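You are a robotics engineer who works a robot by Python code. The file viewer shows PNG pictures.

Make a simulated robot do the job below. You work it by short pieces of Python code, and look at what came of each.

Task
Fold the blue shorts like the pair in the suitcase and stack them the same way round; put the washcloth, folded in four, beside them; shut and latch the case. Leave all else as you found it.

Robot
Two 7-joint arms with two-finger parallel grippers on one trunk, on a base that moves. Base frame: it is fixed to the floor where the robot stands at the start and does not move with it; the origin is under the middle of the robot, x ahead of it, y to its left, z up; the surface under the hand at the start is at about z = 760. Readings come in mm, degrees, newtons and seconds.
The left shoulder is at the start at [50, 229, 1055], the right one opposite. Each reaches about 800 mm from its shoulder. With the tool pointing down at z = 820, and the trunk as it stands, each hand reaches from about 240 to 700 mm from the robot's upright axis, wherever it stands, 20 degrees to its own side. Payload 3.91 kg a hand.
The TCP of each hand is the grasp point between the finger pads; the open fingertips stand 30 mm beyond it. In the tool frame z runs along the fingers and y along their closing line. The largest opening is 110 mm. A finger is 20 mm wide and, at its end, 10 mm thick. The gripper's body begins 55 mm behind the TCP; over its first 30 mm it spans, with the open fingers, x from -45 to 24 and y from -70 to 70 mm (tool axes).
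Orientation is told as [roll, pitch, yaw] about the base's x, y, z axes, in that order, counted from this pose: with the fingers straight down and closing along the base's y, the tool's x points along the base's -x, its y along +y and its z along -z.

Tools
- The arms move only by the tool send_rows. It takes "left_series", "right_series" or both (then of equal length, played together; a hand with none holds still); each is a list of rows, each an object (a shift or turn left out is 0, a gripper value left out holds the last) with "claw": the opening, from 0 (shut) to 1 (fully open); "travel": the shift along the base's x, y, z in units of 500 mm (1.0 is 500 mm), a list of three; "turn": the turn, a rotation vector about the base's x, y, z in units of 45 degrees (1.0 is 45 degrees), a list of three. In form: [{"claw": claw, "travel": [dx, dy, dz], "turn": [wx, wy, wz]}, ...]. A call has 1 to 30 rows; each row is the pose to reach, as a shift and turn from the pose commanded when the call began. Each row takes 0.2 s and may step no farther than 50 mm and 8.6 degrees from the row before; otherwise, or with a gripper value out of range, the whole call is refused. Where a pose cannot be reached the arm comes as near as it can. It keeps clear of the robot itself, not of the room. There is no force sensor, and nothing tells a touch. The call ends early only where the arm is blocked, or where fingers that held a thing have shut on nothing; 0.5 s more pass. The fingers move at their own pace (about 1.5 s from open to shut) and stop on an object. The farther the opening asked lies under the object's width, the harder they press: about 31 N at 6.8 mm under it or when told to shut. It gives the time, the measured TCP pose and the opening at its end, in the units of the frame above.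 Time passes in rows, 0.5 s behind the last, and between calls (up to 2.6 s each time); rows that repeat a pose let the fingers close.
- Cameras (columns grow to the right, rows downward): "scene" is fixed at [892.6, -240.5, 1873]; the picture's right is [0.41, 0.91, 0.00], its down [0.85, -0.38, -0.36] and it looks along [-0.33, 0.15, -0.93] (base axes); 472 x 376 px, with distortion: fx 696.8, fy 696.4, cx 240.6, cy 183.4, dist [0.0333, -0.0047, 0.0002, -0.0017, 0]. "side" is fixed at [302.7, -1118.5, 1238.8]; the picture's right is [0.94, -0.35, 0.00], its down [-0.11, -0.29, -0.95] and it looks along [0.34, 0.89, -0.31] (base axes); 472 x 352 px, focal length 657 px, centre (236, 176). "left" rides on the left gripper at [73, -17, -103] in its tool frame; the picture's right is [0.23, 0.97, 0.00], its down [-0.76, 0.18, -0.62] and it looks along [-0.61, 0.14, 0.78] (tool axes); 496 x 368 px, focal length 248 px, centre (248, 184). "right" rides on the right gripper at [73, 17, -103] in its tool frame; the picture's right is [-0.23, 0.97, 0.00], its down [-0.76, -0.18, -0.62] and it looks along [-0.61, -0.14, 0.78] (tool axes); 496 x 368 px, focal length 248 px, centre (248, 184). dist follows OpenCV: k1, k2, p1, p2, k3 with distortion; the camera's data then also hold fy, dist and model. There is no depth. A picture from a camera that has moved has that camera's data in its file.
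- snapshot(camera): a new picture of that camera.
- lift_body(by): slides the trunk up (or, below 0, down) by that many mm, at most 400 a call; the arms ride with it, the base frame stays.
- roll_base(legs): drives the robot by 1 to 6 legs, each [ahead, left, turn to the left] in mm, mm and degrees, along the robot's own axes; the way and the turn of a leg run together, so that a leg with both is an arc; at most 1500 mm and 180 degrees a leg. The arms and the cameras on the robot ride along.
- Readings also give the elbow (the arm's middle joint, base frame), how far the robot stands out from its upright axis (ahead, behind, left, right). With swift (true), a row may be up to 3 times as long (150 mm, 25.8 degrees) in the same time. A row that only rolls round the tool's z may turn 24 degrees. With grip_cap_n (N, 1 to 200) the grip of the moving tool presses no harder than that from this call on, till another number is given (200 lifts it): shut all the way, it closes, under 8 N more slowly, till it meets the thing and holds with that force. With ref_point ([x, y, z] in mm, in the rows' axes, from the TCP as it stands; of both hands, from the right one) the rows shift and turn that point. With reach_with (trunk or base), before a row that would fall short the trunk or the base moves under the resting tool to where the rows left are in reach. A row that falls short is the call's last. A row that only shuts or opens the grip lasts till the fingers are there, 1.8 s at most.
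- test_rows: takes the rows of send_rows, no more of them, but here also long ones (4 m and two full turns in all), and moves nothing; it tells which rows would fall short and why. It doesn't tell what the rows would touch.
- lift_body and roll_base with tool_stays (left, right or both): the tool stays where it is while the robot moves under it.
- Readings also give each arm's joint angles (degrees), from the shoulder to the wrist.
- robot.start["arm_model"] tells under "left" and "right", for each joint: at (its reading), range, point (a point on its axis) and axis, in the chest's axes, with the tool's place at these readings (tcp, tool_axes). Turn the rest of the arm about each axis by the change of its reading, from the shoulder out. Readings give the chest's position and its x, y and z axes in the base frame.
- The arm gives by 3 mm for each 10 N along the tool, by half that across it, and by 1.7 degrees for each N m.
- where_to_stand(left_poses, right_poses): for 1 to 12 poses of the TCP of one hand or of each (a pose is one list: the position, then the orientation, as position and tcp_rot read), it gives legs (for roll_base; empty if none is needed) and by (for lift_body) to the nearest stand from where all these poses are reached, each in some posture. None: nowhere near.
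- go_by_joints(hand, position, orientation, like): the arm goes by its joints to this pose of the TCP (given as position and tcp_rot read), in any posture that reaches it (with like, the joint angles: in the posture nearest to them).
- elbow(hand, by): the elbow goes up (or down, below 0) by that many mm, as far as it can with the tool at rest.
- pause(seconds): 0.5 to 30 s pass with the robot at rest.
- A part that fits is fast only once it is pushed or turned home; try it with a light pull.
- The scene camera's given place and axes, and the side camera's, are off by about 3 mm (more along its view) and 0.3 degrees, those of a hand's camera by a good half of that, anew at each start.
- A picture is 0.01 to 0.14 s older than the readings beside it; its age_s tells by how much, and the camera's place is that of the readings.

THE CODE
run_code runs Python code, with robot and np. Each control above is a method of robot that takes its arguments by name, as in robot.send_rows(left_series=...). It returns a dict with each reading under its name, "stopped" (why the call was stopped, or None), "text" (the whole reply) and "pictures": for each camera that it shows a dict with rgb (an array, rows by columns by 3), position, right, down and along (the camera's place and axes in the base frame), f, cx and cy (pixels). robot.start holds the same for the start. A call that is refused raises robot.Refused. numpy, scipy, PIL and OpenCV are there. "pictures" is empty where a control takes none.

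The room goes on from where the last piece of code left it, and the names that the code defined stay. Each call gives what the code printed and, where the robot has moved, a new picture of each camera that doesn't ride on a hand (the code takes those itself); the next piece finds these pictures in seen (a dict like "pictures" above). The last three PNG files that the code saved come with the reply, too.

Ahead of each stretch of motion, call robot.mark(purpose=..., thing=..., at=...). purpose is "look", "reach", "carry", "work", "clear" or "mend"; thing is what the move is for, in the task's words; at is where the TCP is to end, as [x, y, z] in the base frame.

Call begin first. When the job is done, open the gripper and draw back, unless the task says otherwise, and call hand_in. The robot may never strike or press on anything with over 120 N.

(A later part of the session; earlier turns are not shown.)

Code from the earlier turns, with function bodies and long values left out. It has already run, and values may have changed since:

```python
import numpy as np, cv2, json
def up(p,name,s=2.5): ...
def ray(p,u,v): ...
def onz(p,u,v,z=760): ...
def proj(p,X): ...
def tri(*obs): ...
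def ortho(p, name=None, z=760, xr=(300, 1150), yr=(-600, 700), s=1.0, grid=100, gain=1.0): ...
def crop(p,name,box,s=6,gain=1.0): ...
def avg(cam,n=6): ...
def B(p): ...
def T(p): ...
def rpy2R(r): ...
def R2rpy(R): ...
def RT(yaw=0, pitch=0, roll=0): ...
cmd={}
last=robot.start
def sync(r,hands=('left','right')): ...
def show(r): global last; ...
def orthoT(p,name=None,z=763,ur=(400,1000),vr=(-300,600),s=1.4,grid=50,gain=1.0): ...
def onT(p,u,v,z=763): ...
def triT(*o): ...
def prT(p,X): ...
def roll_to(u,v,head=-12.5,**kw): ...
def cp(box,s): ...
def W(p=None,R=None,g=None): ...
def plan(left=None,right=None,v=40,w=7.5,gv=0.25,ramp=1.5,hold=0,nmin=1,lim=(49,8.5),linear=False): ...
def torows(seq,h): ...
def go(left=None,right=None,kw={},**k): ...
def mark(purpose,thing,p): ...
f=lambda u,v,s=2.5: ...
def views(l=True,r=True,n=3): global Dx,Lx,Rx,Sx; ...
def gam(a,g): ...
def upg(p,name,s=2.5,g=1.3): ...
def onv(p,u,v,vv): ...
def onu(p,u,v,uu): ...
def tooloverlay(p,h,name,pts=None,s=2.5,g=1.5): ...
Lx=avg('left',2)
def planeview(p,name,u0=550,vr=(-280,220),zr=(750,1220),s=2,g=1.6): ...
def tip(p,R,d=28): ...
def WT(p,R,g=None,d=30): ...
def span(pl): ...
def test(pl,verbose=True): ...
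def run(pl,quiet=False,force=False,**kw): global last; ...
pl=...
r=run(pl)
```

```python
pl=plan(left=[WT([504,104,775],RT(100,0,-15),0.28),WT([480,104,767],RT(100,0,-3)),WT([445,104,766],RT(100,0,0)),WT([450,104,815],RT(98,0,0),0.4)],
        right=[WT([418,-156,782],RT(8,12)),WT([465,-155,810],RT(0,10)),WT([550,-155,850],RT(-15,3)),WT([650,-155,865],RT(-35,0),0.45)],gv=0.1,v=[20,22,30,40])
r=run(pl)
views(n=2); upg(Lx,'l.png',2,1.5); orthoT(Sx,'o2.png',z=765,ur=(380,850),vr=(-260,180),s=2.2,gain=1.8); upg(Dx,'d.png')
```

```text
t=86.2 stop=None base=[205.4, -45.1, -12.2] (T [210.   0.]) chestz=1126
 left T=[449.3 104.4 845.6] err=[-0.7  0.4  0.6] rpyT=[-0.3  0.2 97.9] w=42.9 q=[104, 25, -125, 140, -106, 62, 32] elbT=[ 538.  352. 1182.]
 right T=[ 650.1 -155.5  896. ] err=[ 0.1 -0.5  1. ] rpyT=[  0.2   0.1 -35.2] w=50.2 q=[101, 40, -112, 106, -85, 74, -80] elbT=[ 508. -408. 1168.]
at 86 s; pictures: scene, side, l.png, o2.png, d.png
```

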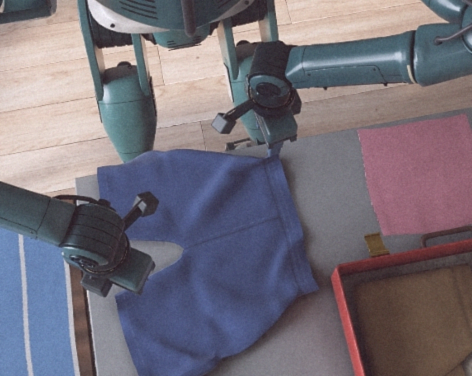

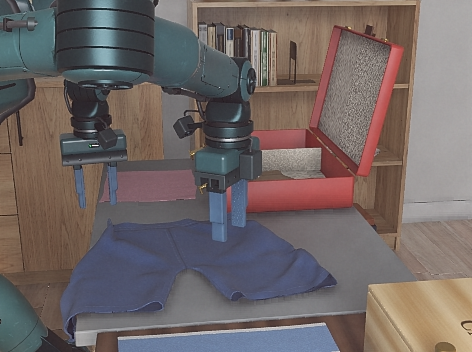

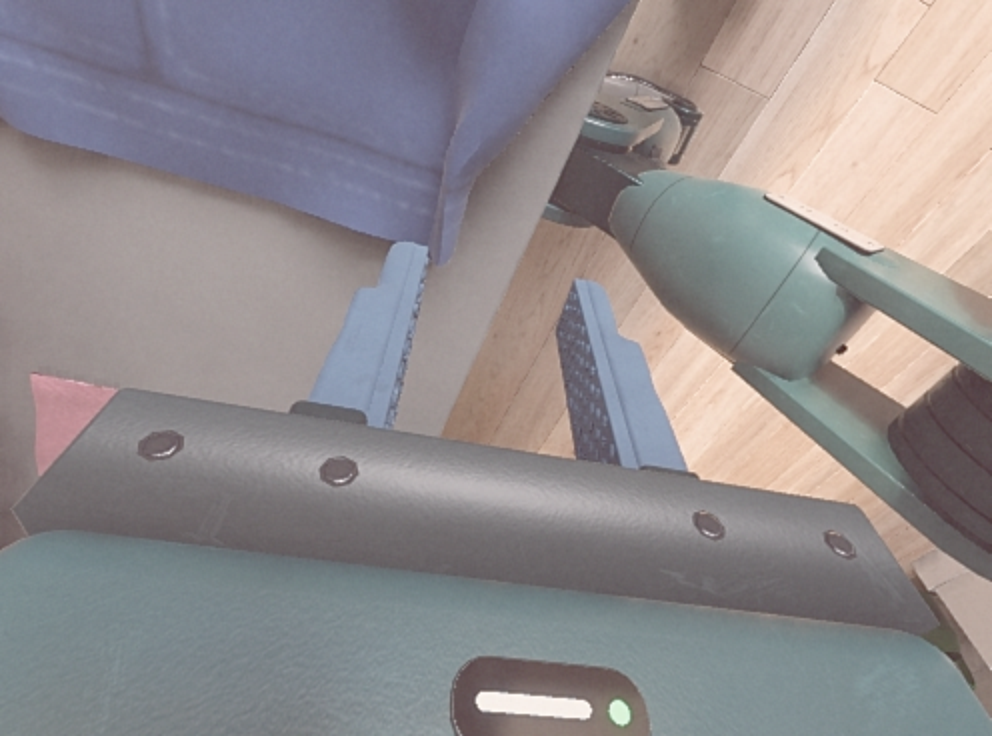

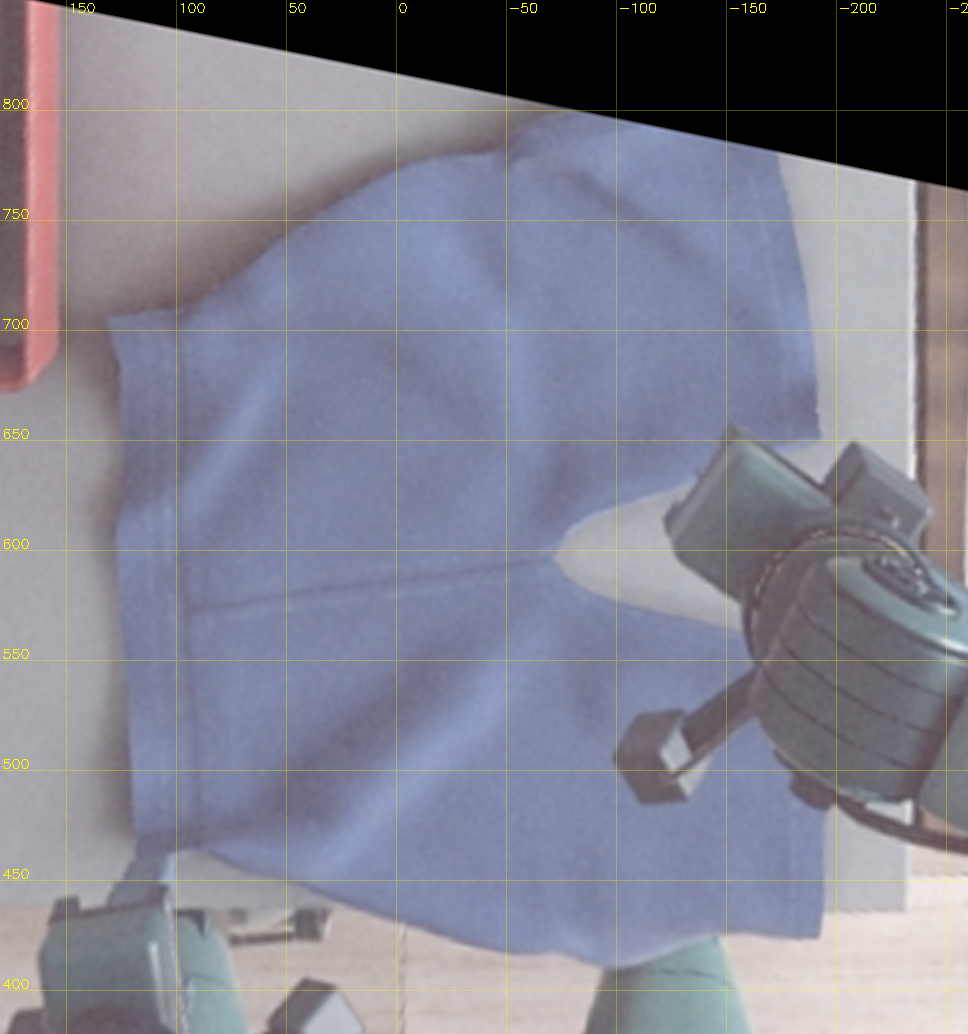

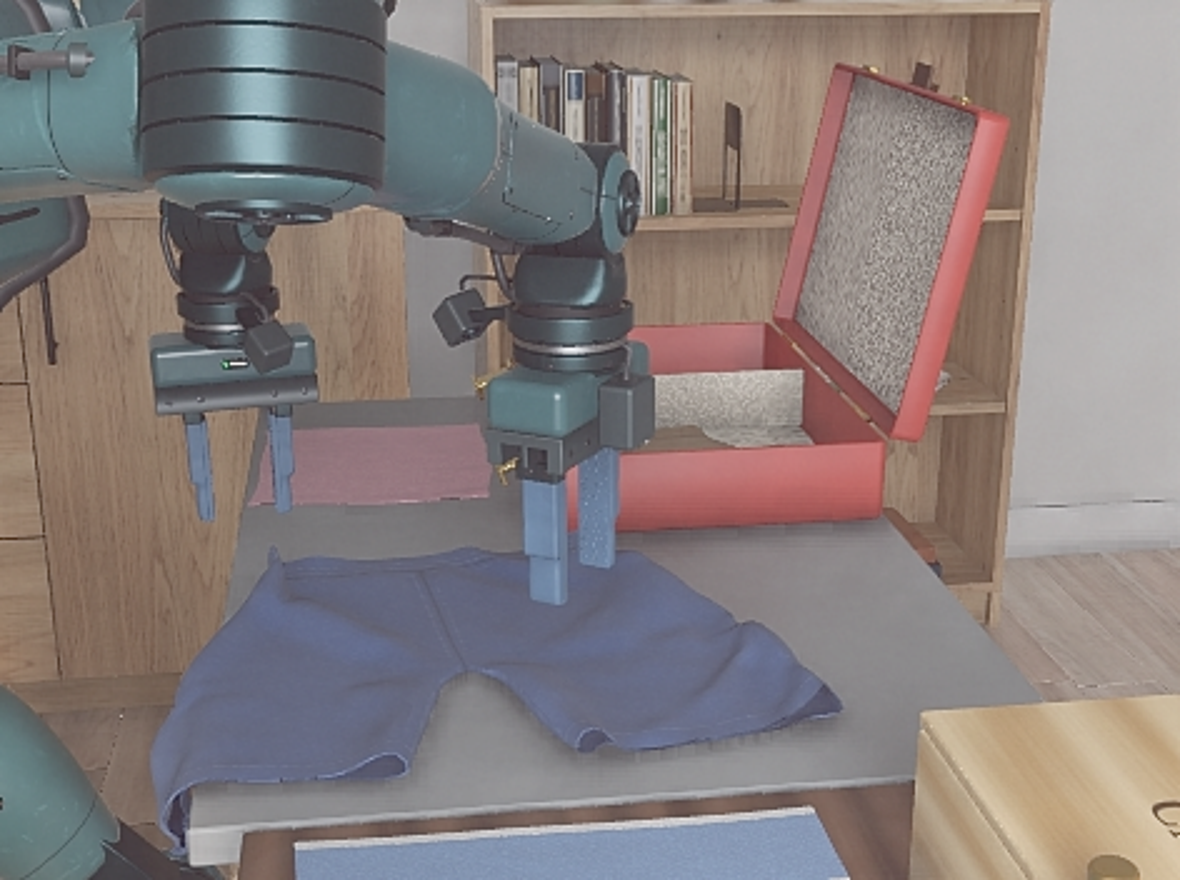

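```python
print('tab top',triT((Dx,*f(272,547)),(Lx,*f(446,263,2))))
crop(Lx,'l.png',(170,30,320,160),7,1.6); crop(Dx,'d.png',(85,195,185,265),10,1.4); upg(Rx,'r.png',2.5,1.4)
```

```text
tab top (array([465.1, 114.7, 790.9]), [0.8, 0.8])
at 86 s; pictures: l.png, d.png, r.png
```

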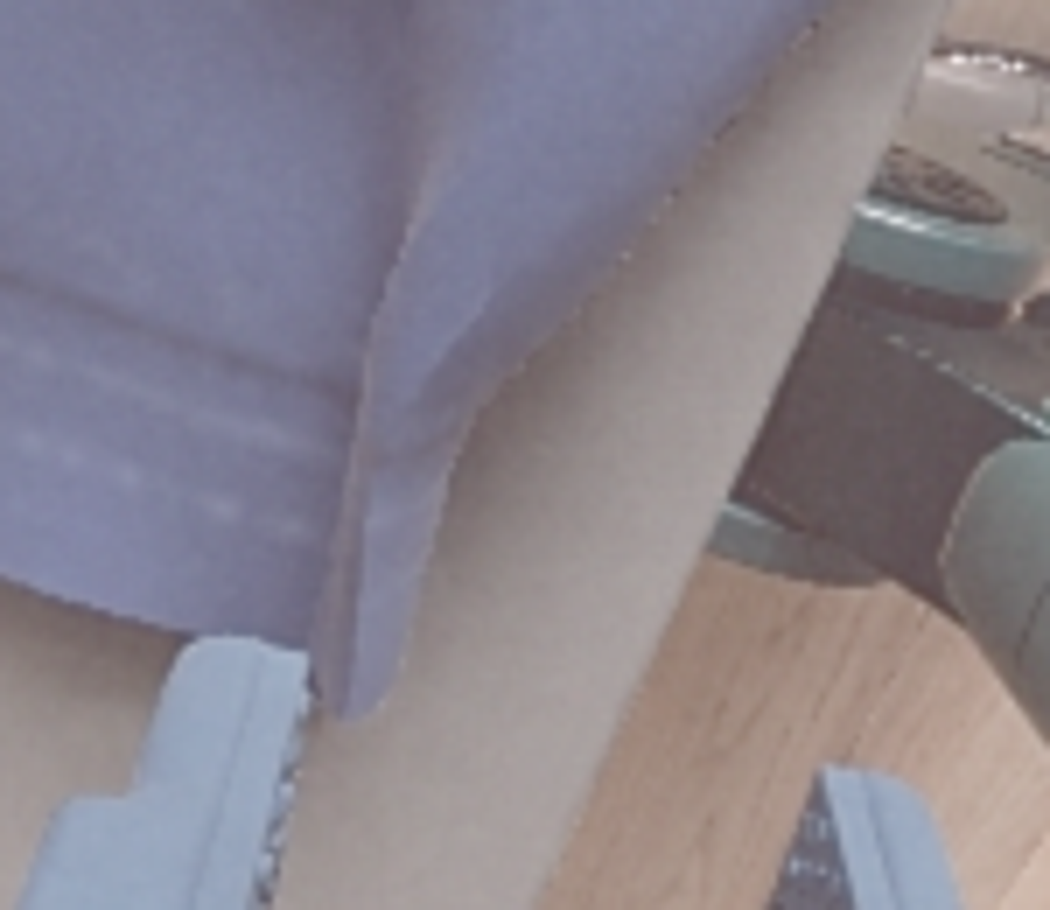

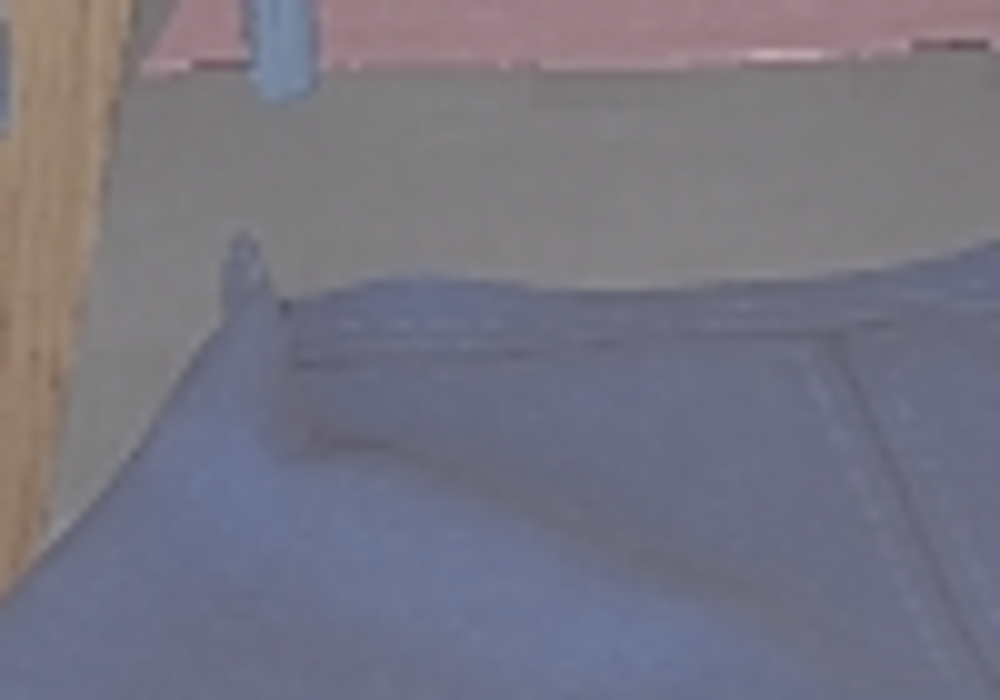

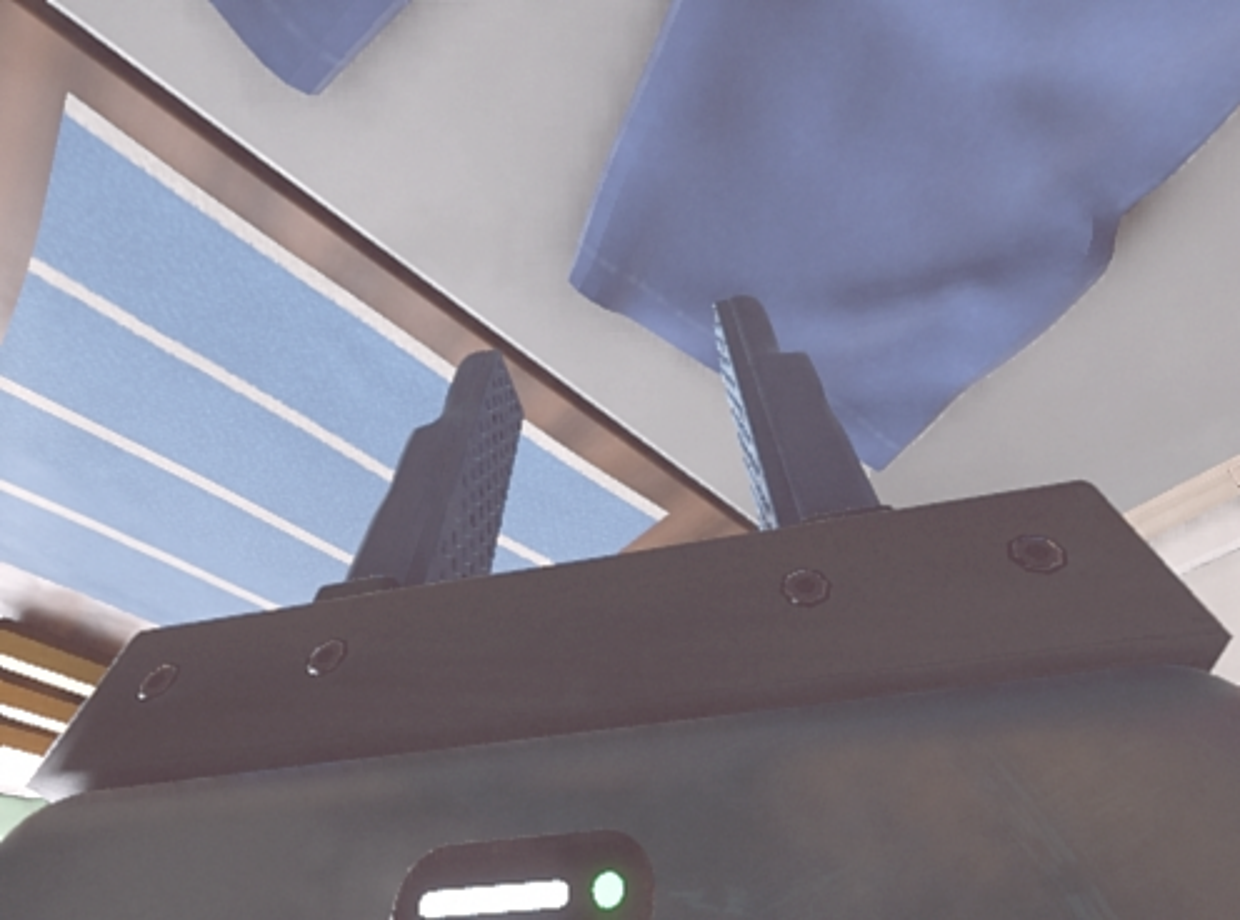

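```python
Ra=Rx; Da=Dx; Sa=Sx
b2=onT(Rx,*f(878,470),762); print('B2',b2,triT((Rx,*f(878,470)),(Dx,*f(843,710))))
mark('mend','blue shorts',[423,106,791])
r=go(left=[WT([451,106,786],RT(95)),WT([434,106,778],RT(95)),WT([424,106,766],RT(95)),WT([423,106,760.5],RT(95))],v=[18,10,8,6],quiet=True)
show(r)
mark('reach','blue shorts',[700,112,850])
r=go(left=[WT([425,106,795],RT(95,0,4)),WT([520,108,845],RT(95)),WT([700,112,825],RT(95),0.45)],right=[WT([690,-152,858],RT(-48)),WT([750,-148,840],RT(-65)),WT([805,-142,815],RT(-77),0.45)],v=[25,40,40])
views(n=3); tooloverlay(Lx,'left','l.png'); tooloverlay(Rx,'right','r.png'); upg(Dx,'d.png')
```

```text
B2 [ 824.  -159.9  762. ] (array([ 817.1, -157.7,  771.1]), [1.2, 1.2])
Traceback (most recent call last):
  File "code42", line 5, in <module>
    r=go(left=[WT([451,106,786],RT(95)),WT([434,106,778],RT(95)),WT([424,106,766],RT(95)),WT([423,106,760.5],RT(95))],v=[18,10,8,6],quiet=True)
  File "code9", line 42, in go
    def go(left=None,right=None,kw={},**k): return run(plan(left,right,**k),**kw)
                                                       ~~~~^^^^^^^^^^^^^^^^
TypeError: plan() got an unexpected keyword argument 'quiet'
at 86 s; pictures: none, as the robot has not moved
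```

```python
mark('mend','blue shorts',[423,106,791])
r=go(left=[WT([451,106,786],RT(95)),WT([434,106,778],RT(95)),WT([424,106,766],RT(95)),WT([423,106,760.5],RT(95))],v=[18,10,8,6])
mark('reach','blue shorts',[700,112,850])
r=go(left=[WT([425,106,795],RT(95,0,4)),WT([520,108,845],RT(95)),WT([700,112,825],RT(95),0.45)],right=[WT([690,-152,858],RT(-48)),WT([750,-148,840],RT(-65)),WT([805,-145,815],RT(-77),0.45)],v=[25,40,40])
views(n=3); tooloverlay(Lx,'left','l.png'); tooloverlay(Rx,'right','r.png'); upg(Dx,'d.png')
```

```text
t=88.1 stop=None base=[205.4, -45.0, -12.1] (T [210.   1.]) chestz=1125
 left T=[423.3 106.6 792.4] err=[0.3 0.6 1.9] rpyT=[-0.6  0.2 95.4] w=42.9 q=[93, 23, -130, 139, -121, 64, 38] elbT=[ 547.  339. 1126.]
 right T=[ 649.7 -155.6  895.7] err=[-0.3 -0.6  0.7] rpyT=[  0.3   0.  -35.1] w=50.2 q=[102, 40, -112, 106, -85, 74, -80] elbT=[ 508. -409. 1167.]
t=90.8 stop=None base=[205.4, -45.1, -12.1] (T [210.   0.]) chestz=1126
 left T=[700.  112.4 855.6] err=[-0.   0.4  0.6] rpyT=[-0.2  0.2 95.4] w=48.6 q=[99, 24, -118, 88, -80, 66, -25] elbT=[ 545.  343. 1162.]
 right T=[ 804.4 -144.7  846. ] err=[-0.6  0.3  1. ] rpyT=[  0.1   0.  -76.8] w=50.2 q=[89, 18, -109, 56, -80, 74, -66] elbT=[ 561. -303. 1116.]
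at 91 s; pictures: scene, side, l.png, r.png, d.png
```

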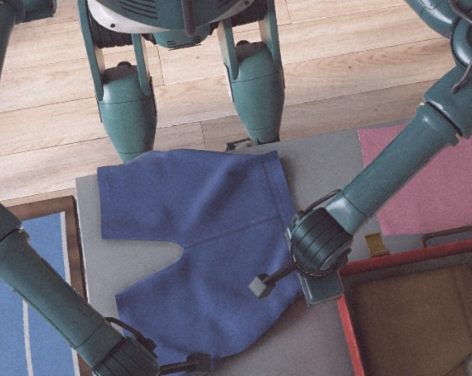

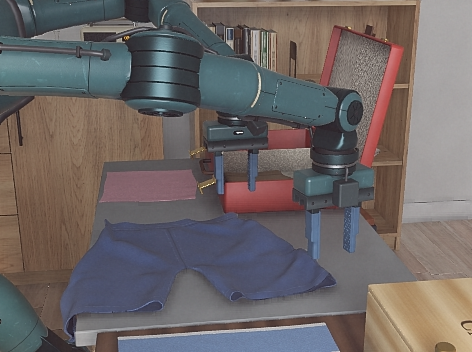

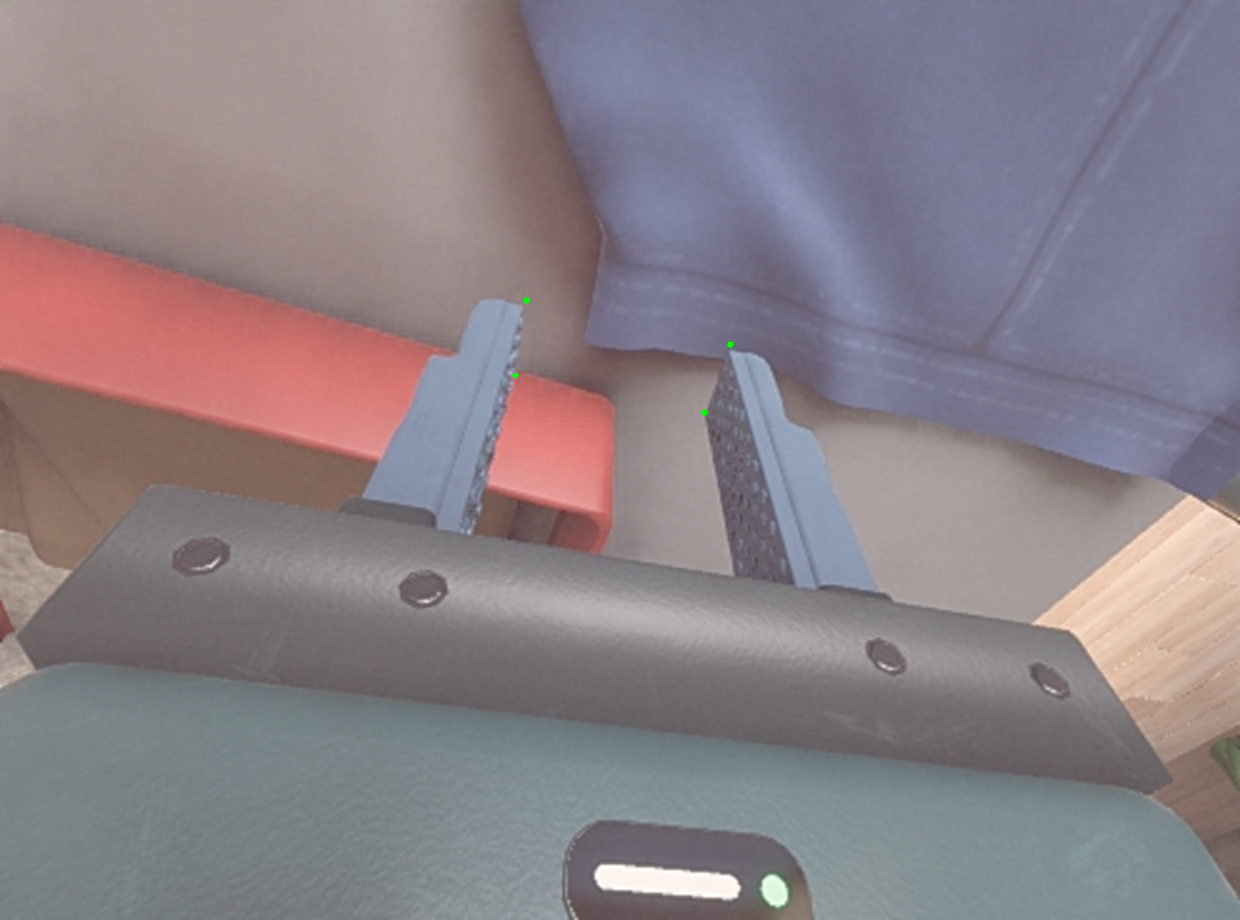

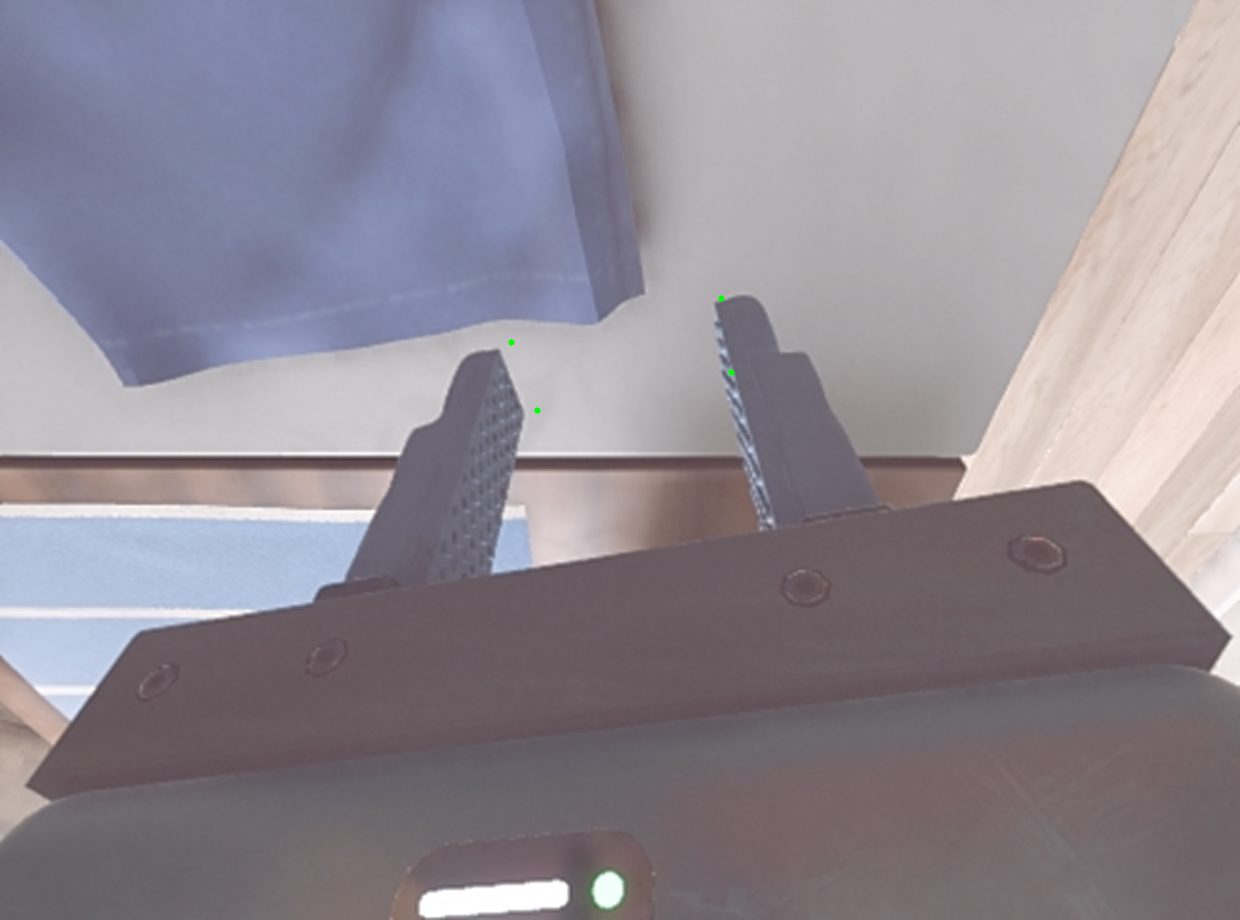

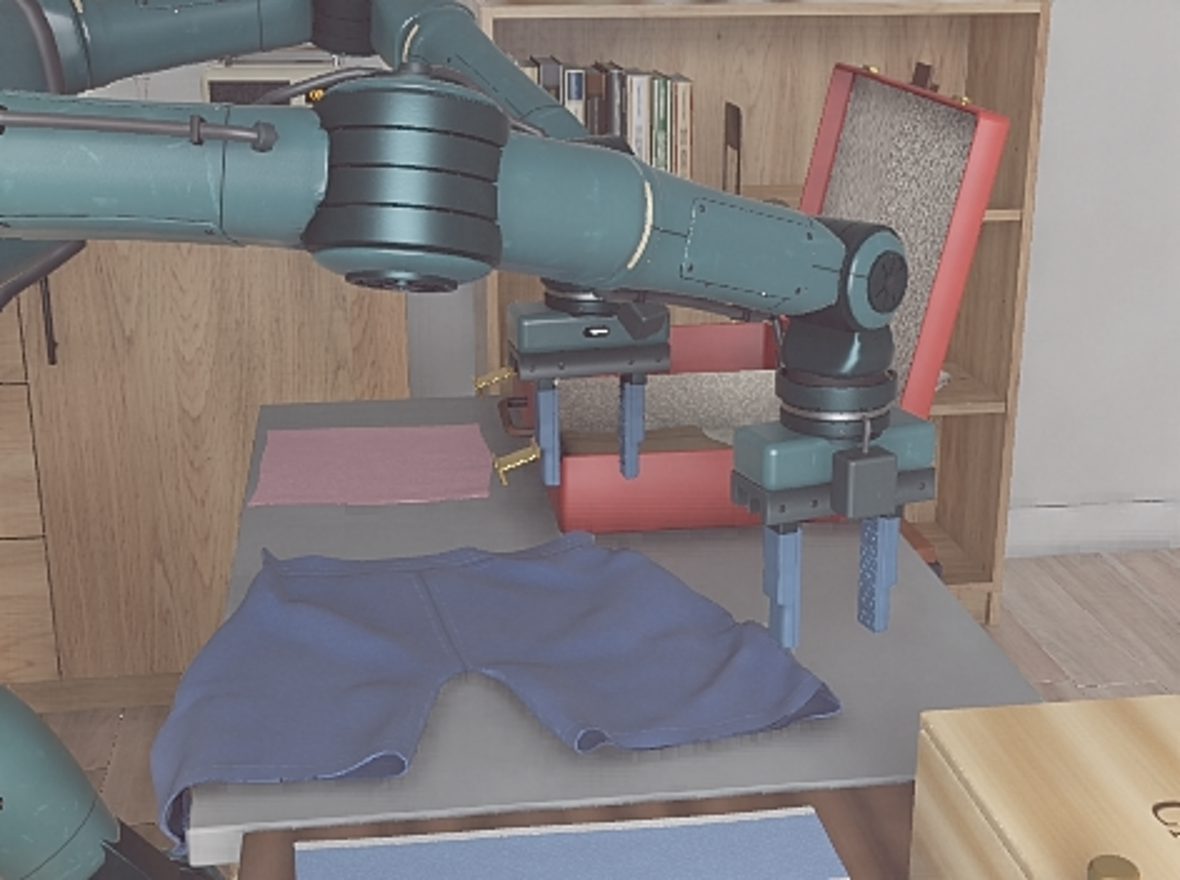

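```python
def fixR(p):
    q=dict(p); q['position']=np.array(p['position'])+2.2*np.array(p['right']); return q
Rf=fixR(Rx); Raf=fixR(Ra)
print('B2',triT((Rf,*f(644,294)),(Raf,*f(878,470))),triT((Rf,*f(644,294)),(Dx,*f(843,712))))
print('B2 ridge',triT((Rf,*f(598,322)),(Dx,*f(825,686))))
print('A2',triT((Rf,*f(128,386)),(Raf,*f(572,282))))
print('W2',triT((Lx,*f(587,343)),(Dx,*f(594,536))),triT((Lx,*f(587,343)),(Sa,*f(798,727))), [onT(Lx,*f(587,343),z) for z in (760,770,780)])
orthoT(Rf,'o1.png',z=765,ur=(740,880),vr=(-200,-60),s=5,gain=1.4,grid=20)
orthoT(Lx,'o2.png',z=770,ur=(620,760),vr=(40,180),s=5,gain=1.5,grid=20)
orthoT(Sx,'o3.png',z=762,ur=(380,850),vr=(-260,180),s=2,gain=1.8)
```

```text
B2 (array([ 813.7, -151.8,  772.2]), [4.2, 4.2]) (array([ 816.6, -150.7,  766.8]), [3.6, 3.6])
B2 ridge (array([ 803.4, -151.1,  785.8]), [4.2, 4.2])
A2 (array([ 648.1, -176.6,  779.2]), [0.9, 0.9])
W2 (array([705.7, 134. , 779. ]), [1.5, 1.5]) (array([709.1, 127.5, 790.1]), [3.7, 3.7]) [array([702.3, 144.3, 760. ]), array([703.3, 139.2, 770. ]), array([704.4, 134. , 780. ])]
at 91 s; pictures: o1.png, o2.png, o3.png
```

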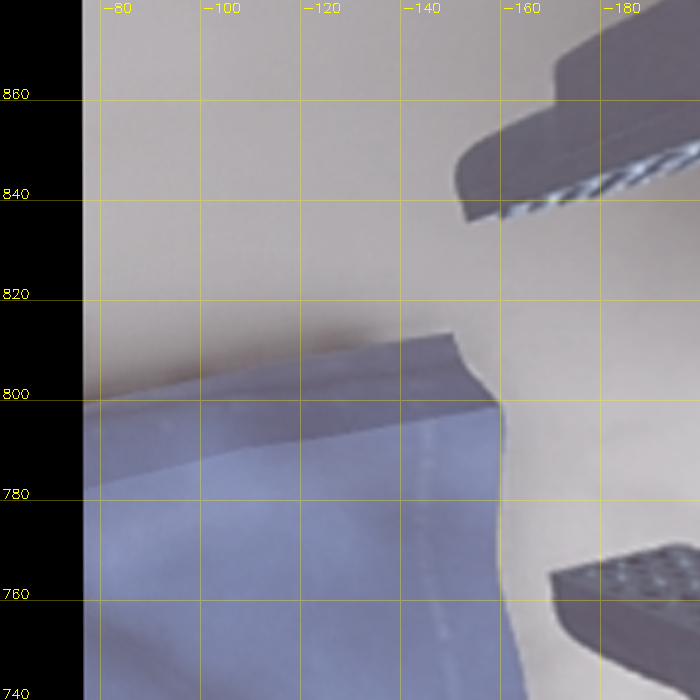

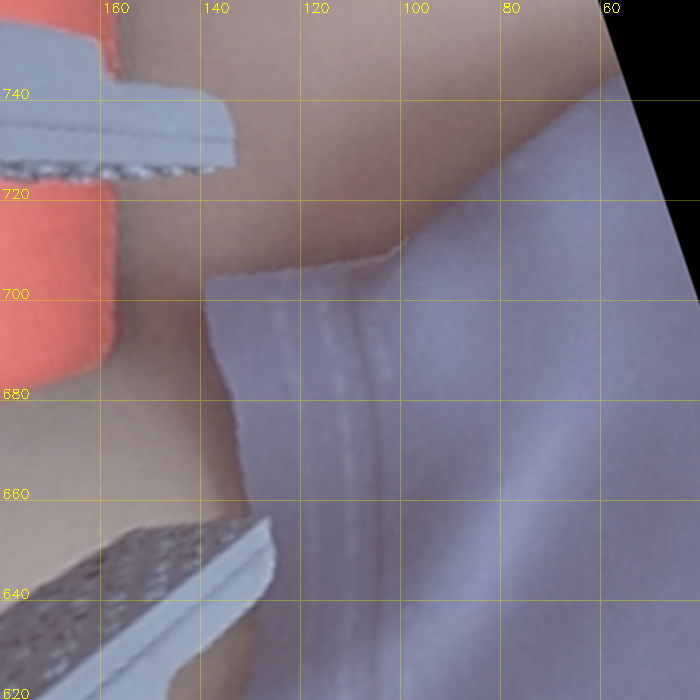

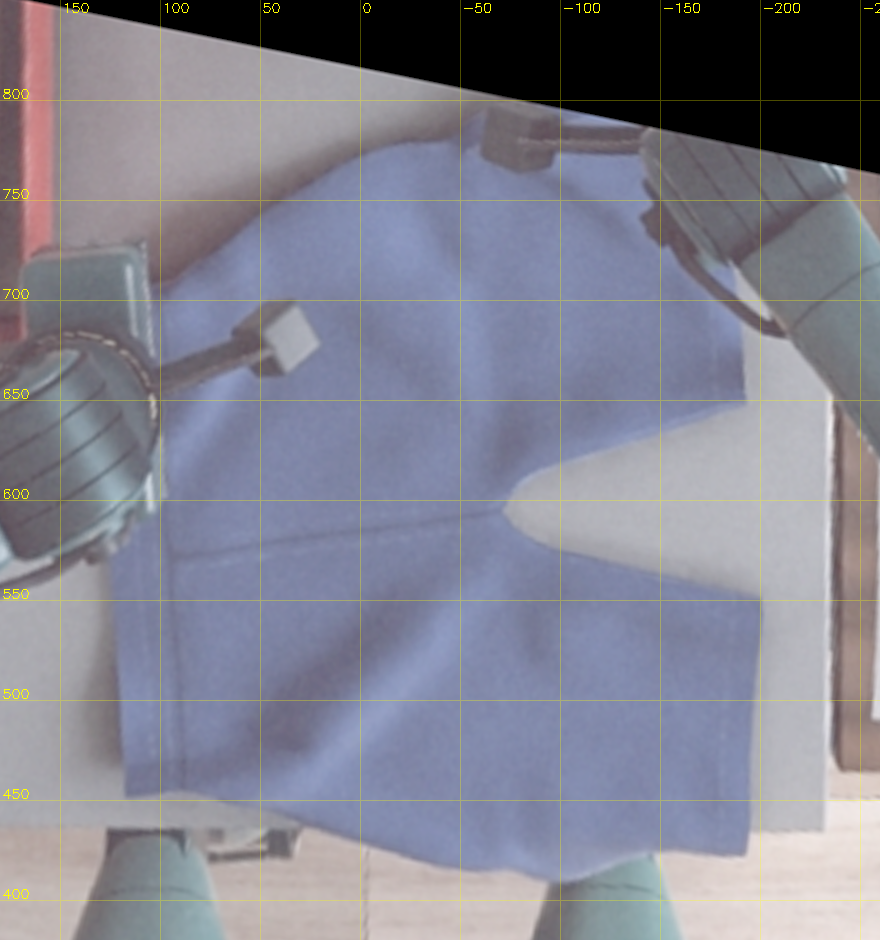

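```python
mark('reach','blue shorts',[810,-141,790])
r=go(left=[WT([703,118,790],RT(97,0,6),0.4),WT([703,118,758],RT(97,0,6))],right=[WT([810,-140,785],RT(-79,0,-6),0.4),WT([810,-140,758.5],RT(-79,0,-6))],v=[25,10])
views(n=2); tooloverlay(Lx,'left','l.png',s=2); tooloverlay(Rx,'right','r.png',s=2)
```

```text
t=92.2 stop=None base=[205.4, -45.1, -12.1] (T [210.   0.]) chestz=1126
 left T=[706.5 118.9 790.8] err=[0.4 0.6 3. ] rpyT=[ 5.6  0.  97.1] w=44.5 q=[90, 20, -118, 76, -78, 66, -31] elbT=[ 552.  326. 1114.]
 right T=[ 812.9 -139.7  791.6] err=[-0.2 -0.3  3.3] rpyT=[ -5.3   0.  -79.1] w=44.8 q=[81, 7, -108, 33, -77, 77, -75] elbT=[ 565. -244. 1070.]
at 92 s; pictures: scene, side, l.png, r.png
```

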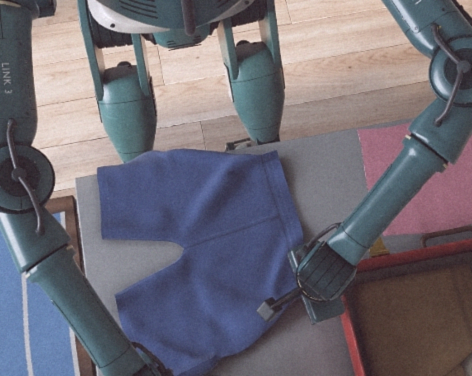

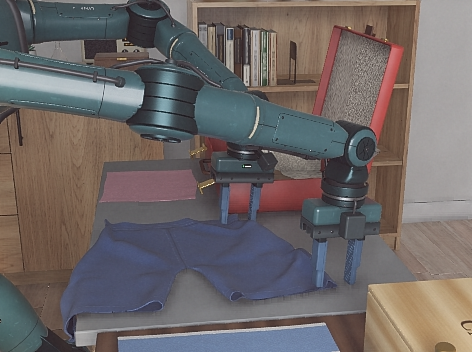

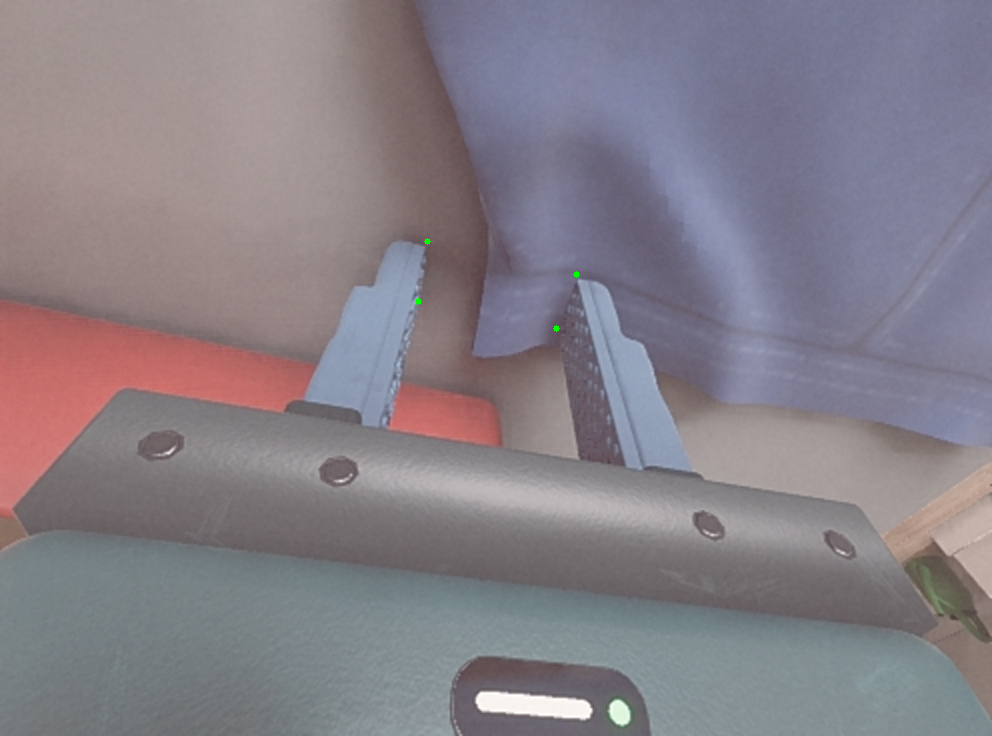

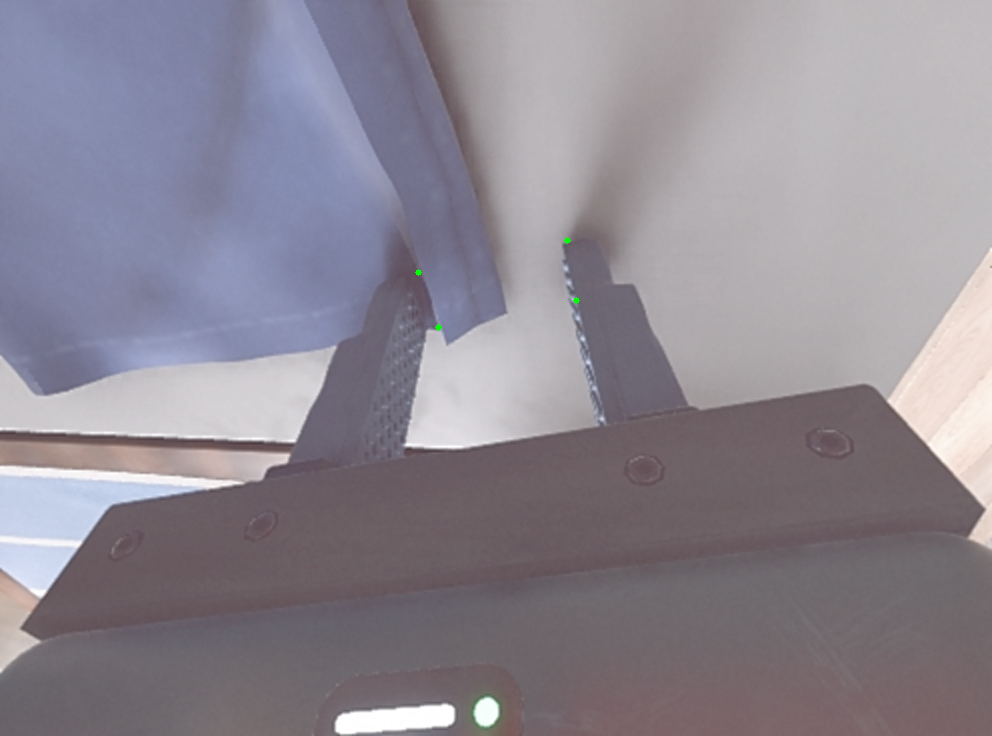

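```python
mark('work','blue shorts',[812,-140,789])
r=go(left=[WT([703,118,757.5],RT(97,0,2),0.0)],right=[WT([810,-140,758],RT(-79,0,-2),0.0)],gv=0.06,hold=1,ramp=0.5)
views(n=2); tooloverlay(Lx,'left','l.png',s=2); tooloverlay(Rx,'right','r.png',s=2)
```

```text
t=94.1 stop=None base=[205.4, -45.1, -12.2] (T [210.   0.]) chestz=1124
 left T=[703.9 117.1 790.9] err=[-0.1 -1.   3.4] rpyT=[ 2.   0.2 97.2] w=4.2 q=[92, 21, -121, 81, -80, 62, -27] elbT=[ 552.  329. 1124.]
 right T=[ 811.1 -139.5  792.4] err=[0.1 0.3 4.4] rpyT=[ -1.9   0.2 -78.8] w=8.4 q=[82, 12, -109, 43, -79, 73, -70] elbT=[ 565. -268. 1077.]
at 94 s; pictures: scene, side, l.png, r.png
```

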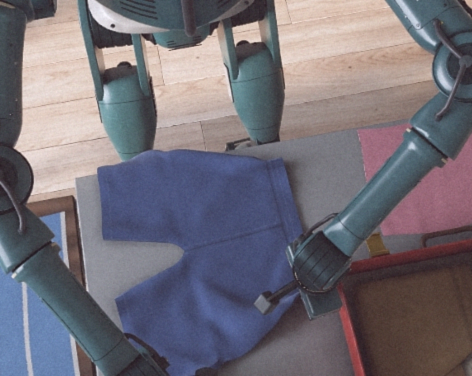

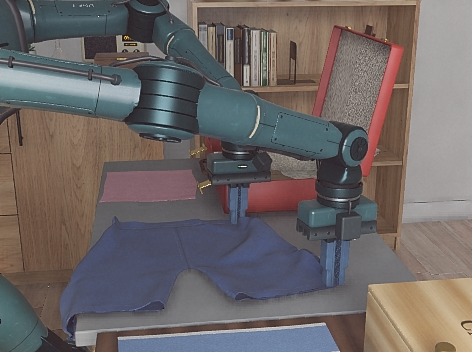

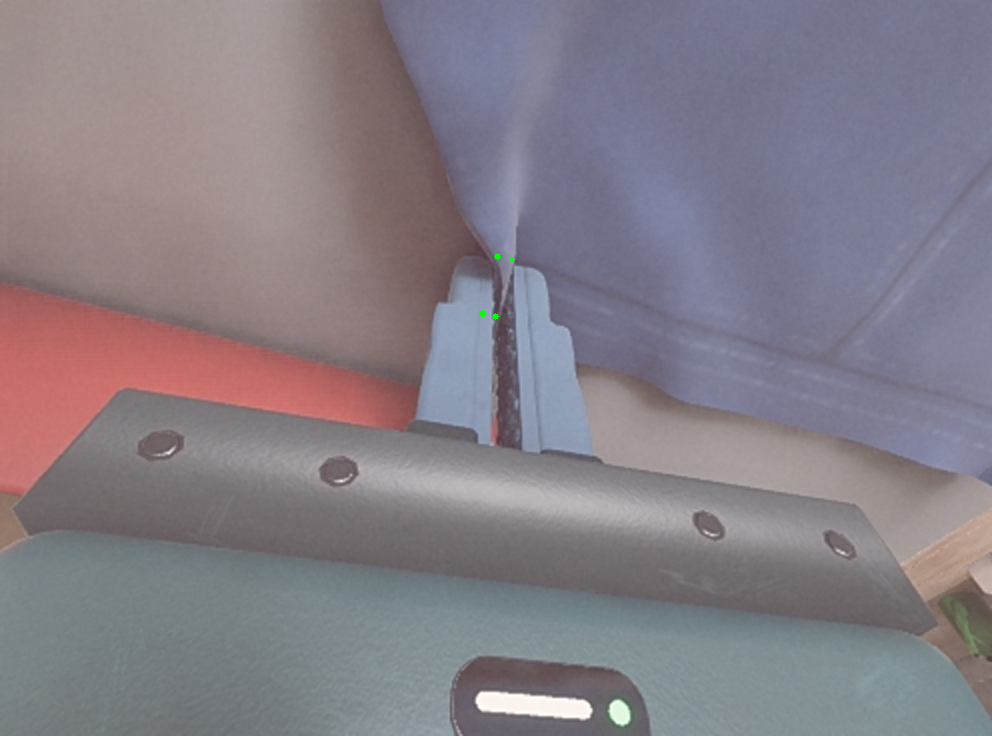

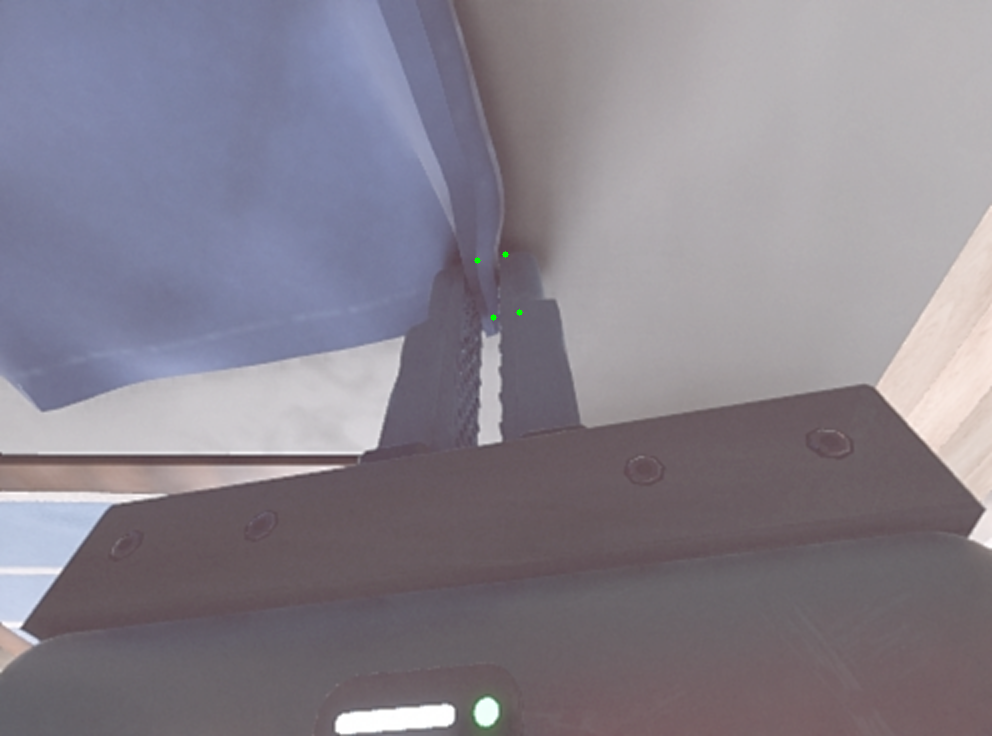

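```python
pl=plan(left=[WT([712,120,772],RT(98,0,-3)),WT([755,122,785],RT(100,0,-10)),WT([792,121,795],RT(100,0,-15))],right=[WT([817,-147,772],RT(-79,0,5)),WT([852,-157,787],RT(-79,0,15)),WT([886,-160,800],RT(-79,0,24))],v=[12,20,20])
print(span(pl))
mark('work','blue shorts',tip([886,-160,800],RT(-79,0,24),30))
r=run(pl)
views(n=3); orthoT(Sx,'o3.png',z=762,ur=(380,850),vr=(-260,180),s=2.2,gain=1.8); upg(Dx,'d.png')
```

```text
[281, 286, 291, 295, 296, 297, 296]
t=96.0 stop=None base=[205.4, -45.1, -12.2] (T [210.   0.]) chestz=1125
 left T=[784.7 120.2 824.2] err=[0.3 0.5 0.2] rpyT=[-15.3   0.  100.1] w=3.0 q=[95, 18, -122, 75, -92, 56, -19] elbT=[ 556.  312. 1143.]
 right T=[ 873.9 -162.2  828.5] err=[-0.1  0.1  1.1] rpyT=[ 24.3   0.1 -79.2] w=7.6 q=[88, 22, -113, 58, -92, 47, -59] elbT=[ 555. -322. 1105.]
at 96 s; pictures: scene, side, o3.png, d.png
```

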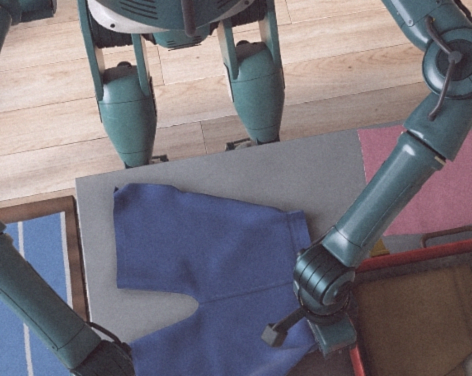

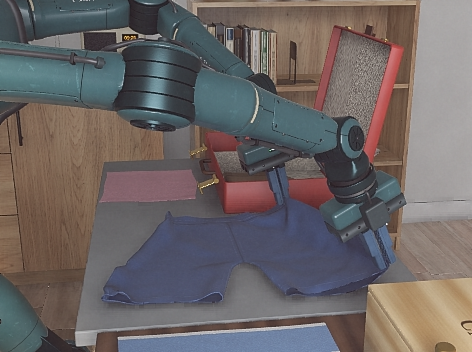

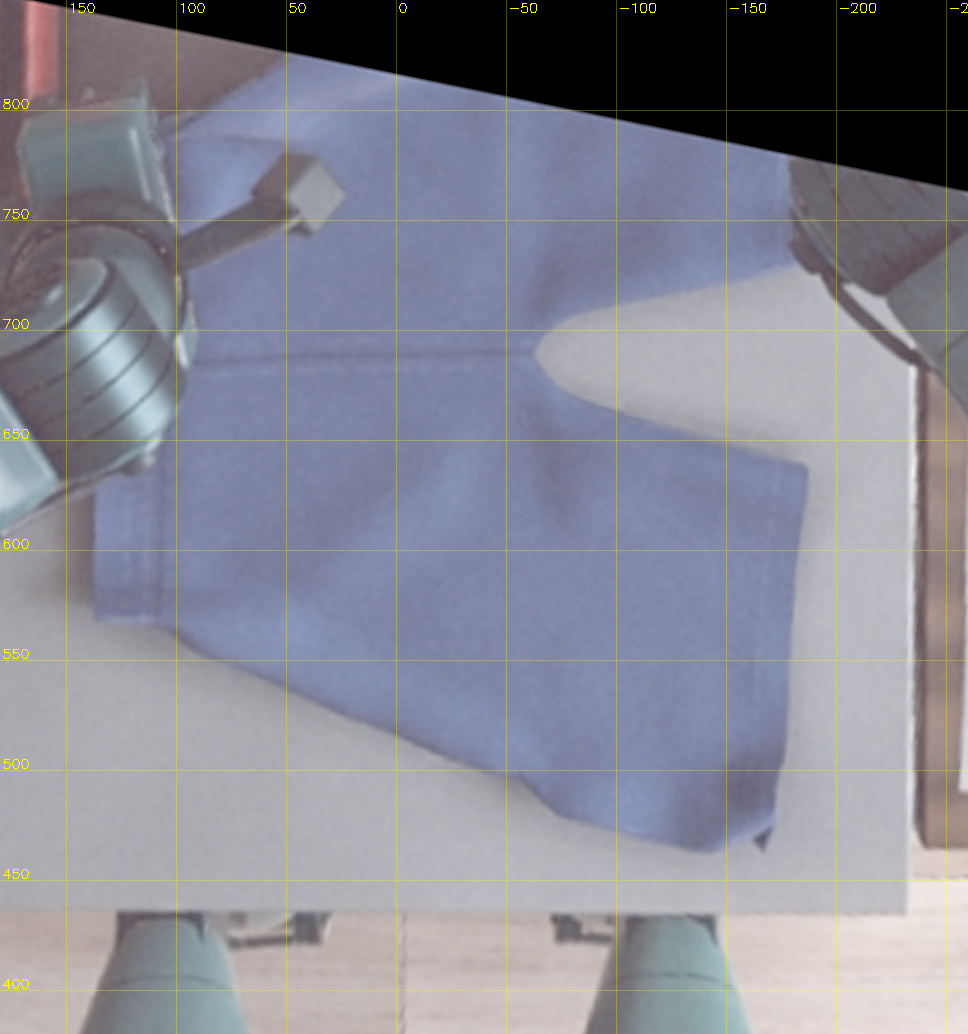

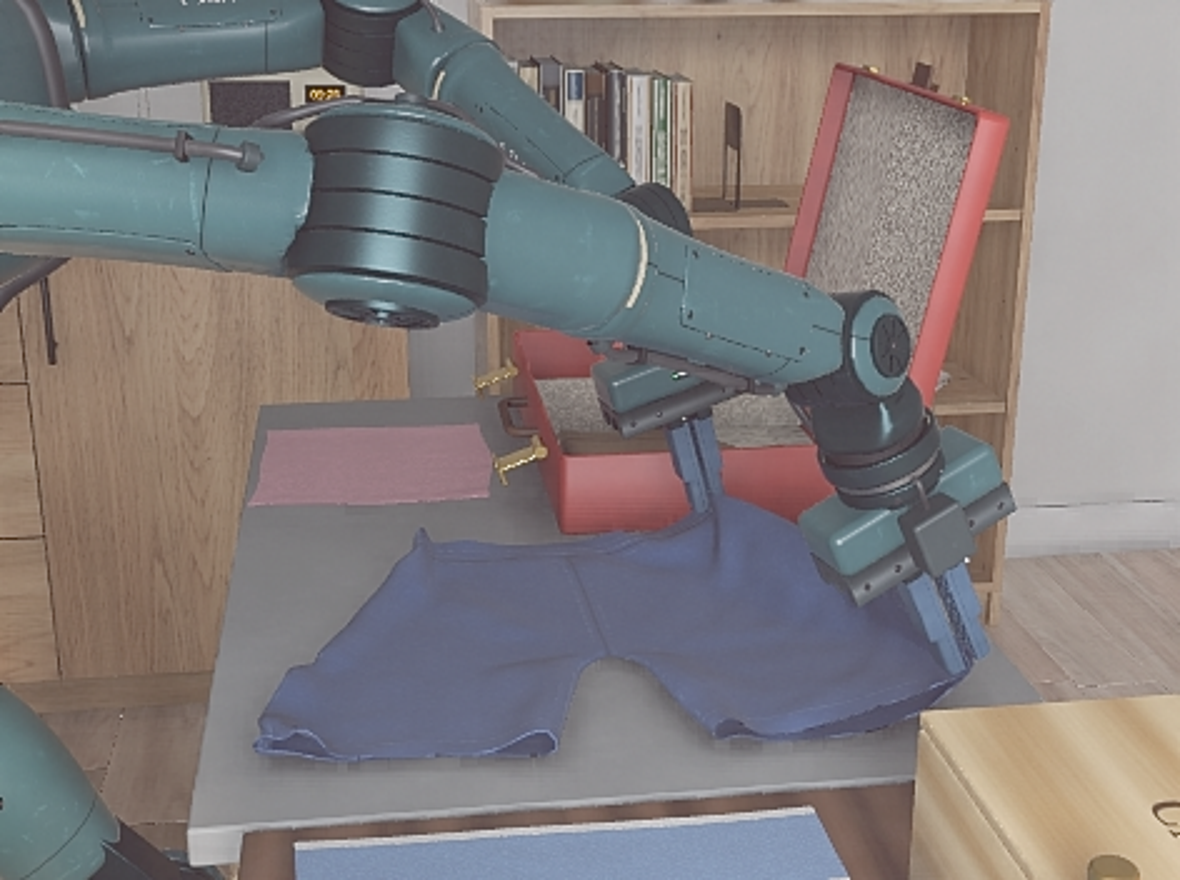

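```python
Sflat=Sx
Lw=[WT([757,122,838],RT(96,0,-6)),WT([680,124,864],RT(90,0,-5)),WT([604,125,836],RT(85,0,-18)),WT([574,126,798],RT(82,0,-26))]
Rw=[WT([826,-156,893],RT(-84,0,12)),WT([685,-153,938],RT(-90,0,5)),WT([545,-151,884],RT(-98,0,8)),WT([492,-149,812],RT(-102,0,10))]
pl=plan(left=Lw,right=Rw,v=[30,32,30,22],ramp=2); print(span(pl))
if test(pl):
    mark('work','blue shorts',[490,-149,842])
    r=run(pl)
    views(n=2); orthoT(Sx,'o3.png',z=770,ur=(380,780),vr=(-260,200),s=2.4,gain=1.8); upg(Dx,'d.png'); upg(Lx,'l.png',2,1.5)
```

```text
[296, 295, 293, 292, 291, 290, 288, 288, 287, 287, 286, 286, 286, 286, 286, 287, 287, 287, 287, 287]
rows 20 every row is in reach
t=100.6 stop=None base=[205.4, -45.1, -12.2] (T [210.   0.]) chestz=1126
 left T=[560.2 128.3 824.6] err=[-0.8  0.5 -0.4] rpyT=[-26.3   0.2  82.2] w=3.0 q=[96, 35, -129, 135, -141, 67, 18] elbT=[ 518.  399. 1143.]
 right T=[ 486.  -147.9  842.5] err=[-0.9  0.   1. ] rpyT=[ 1.02e+01 -1.00e-01 -1.02e+02] w=7.6 q=[99, 40, -125, 143, -120, 72, 31] elbT=[ 510. -409. 1153.]
at 101 s; pictures: scene, side, o3.png, d.png, l.png
```

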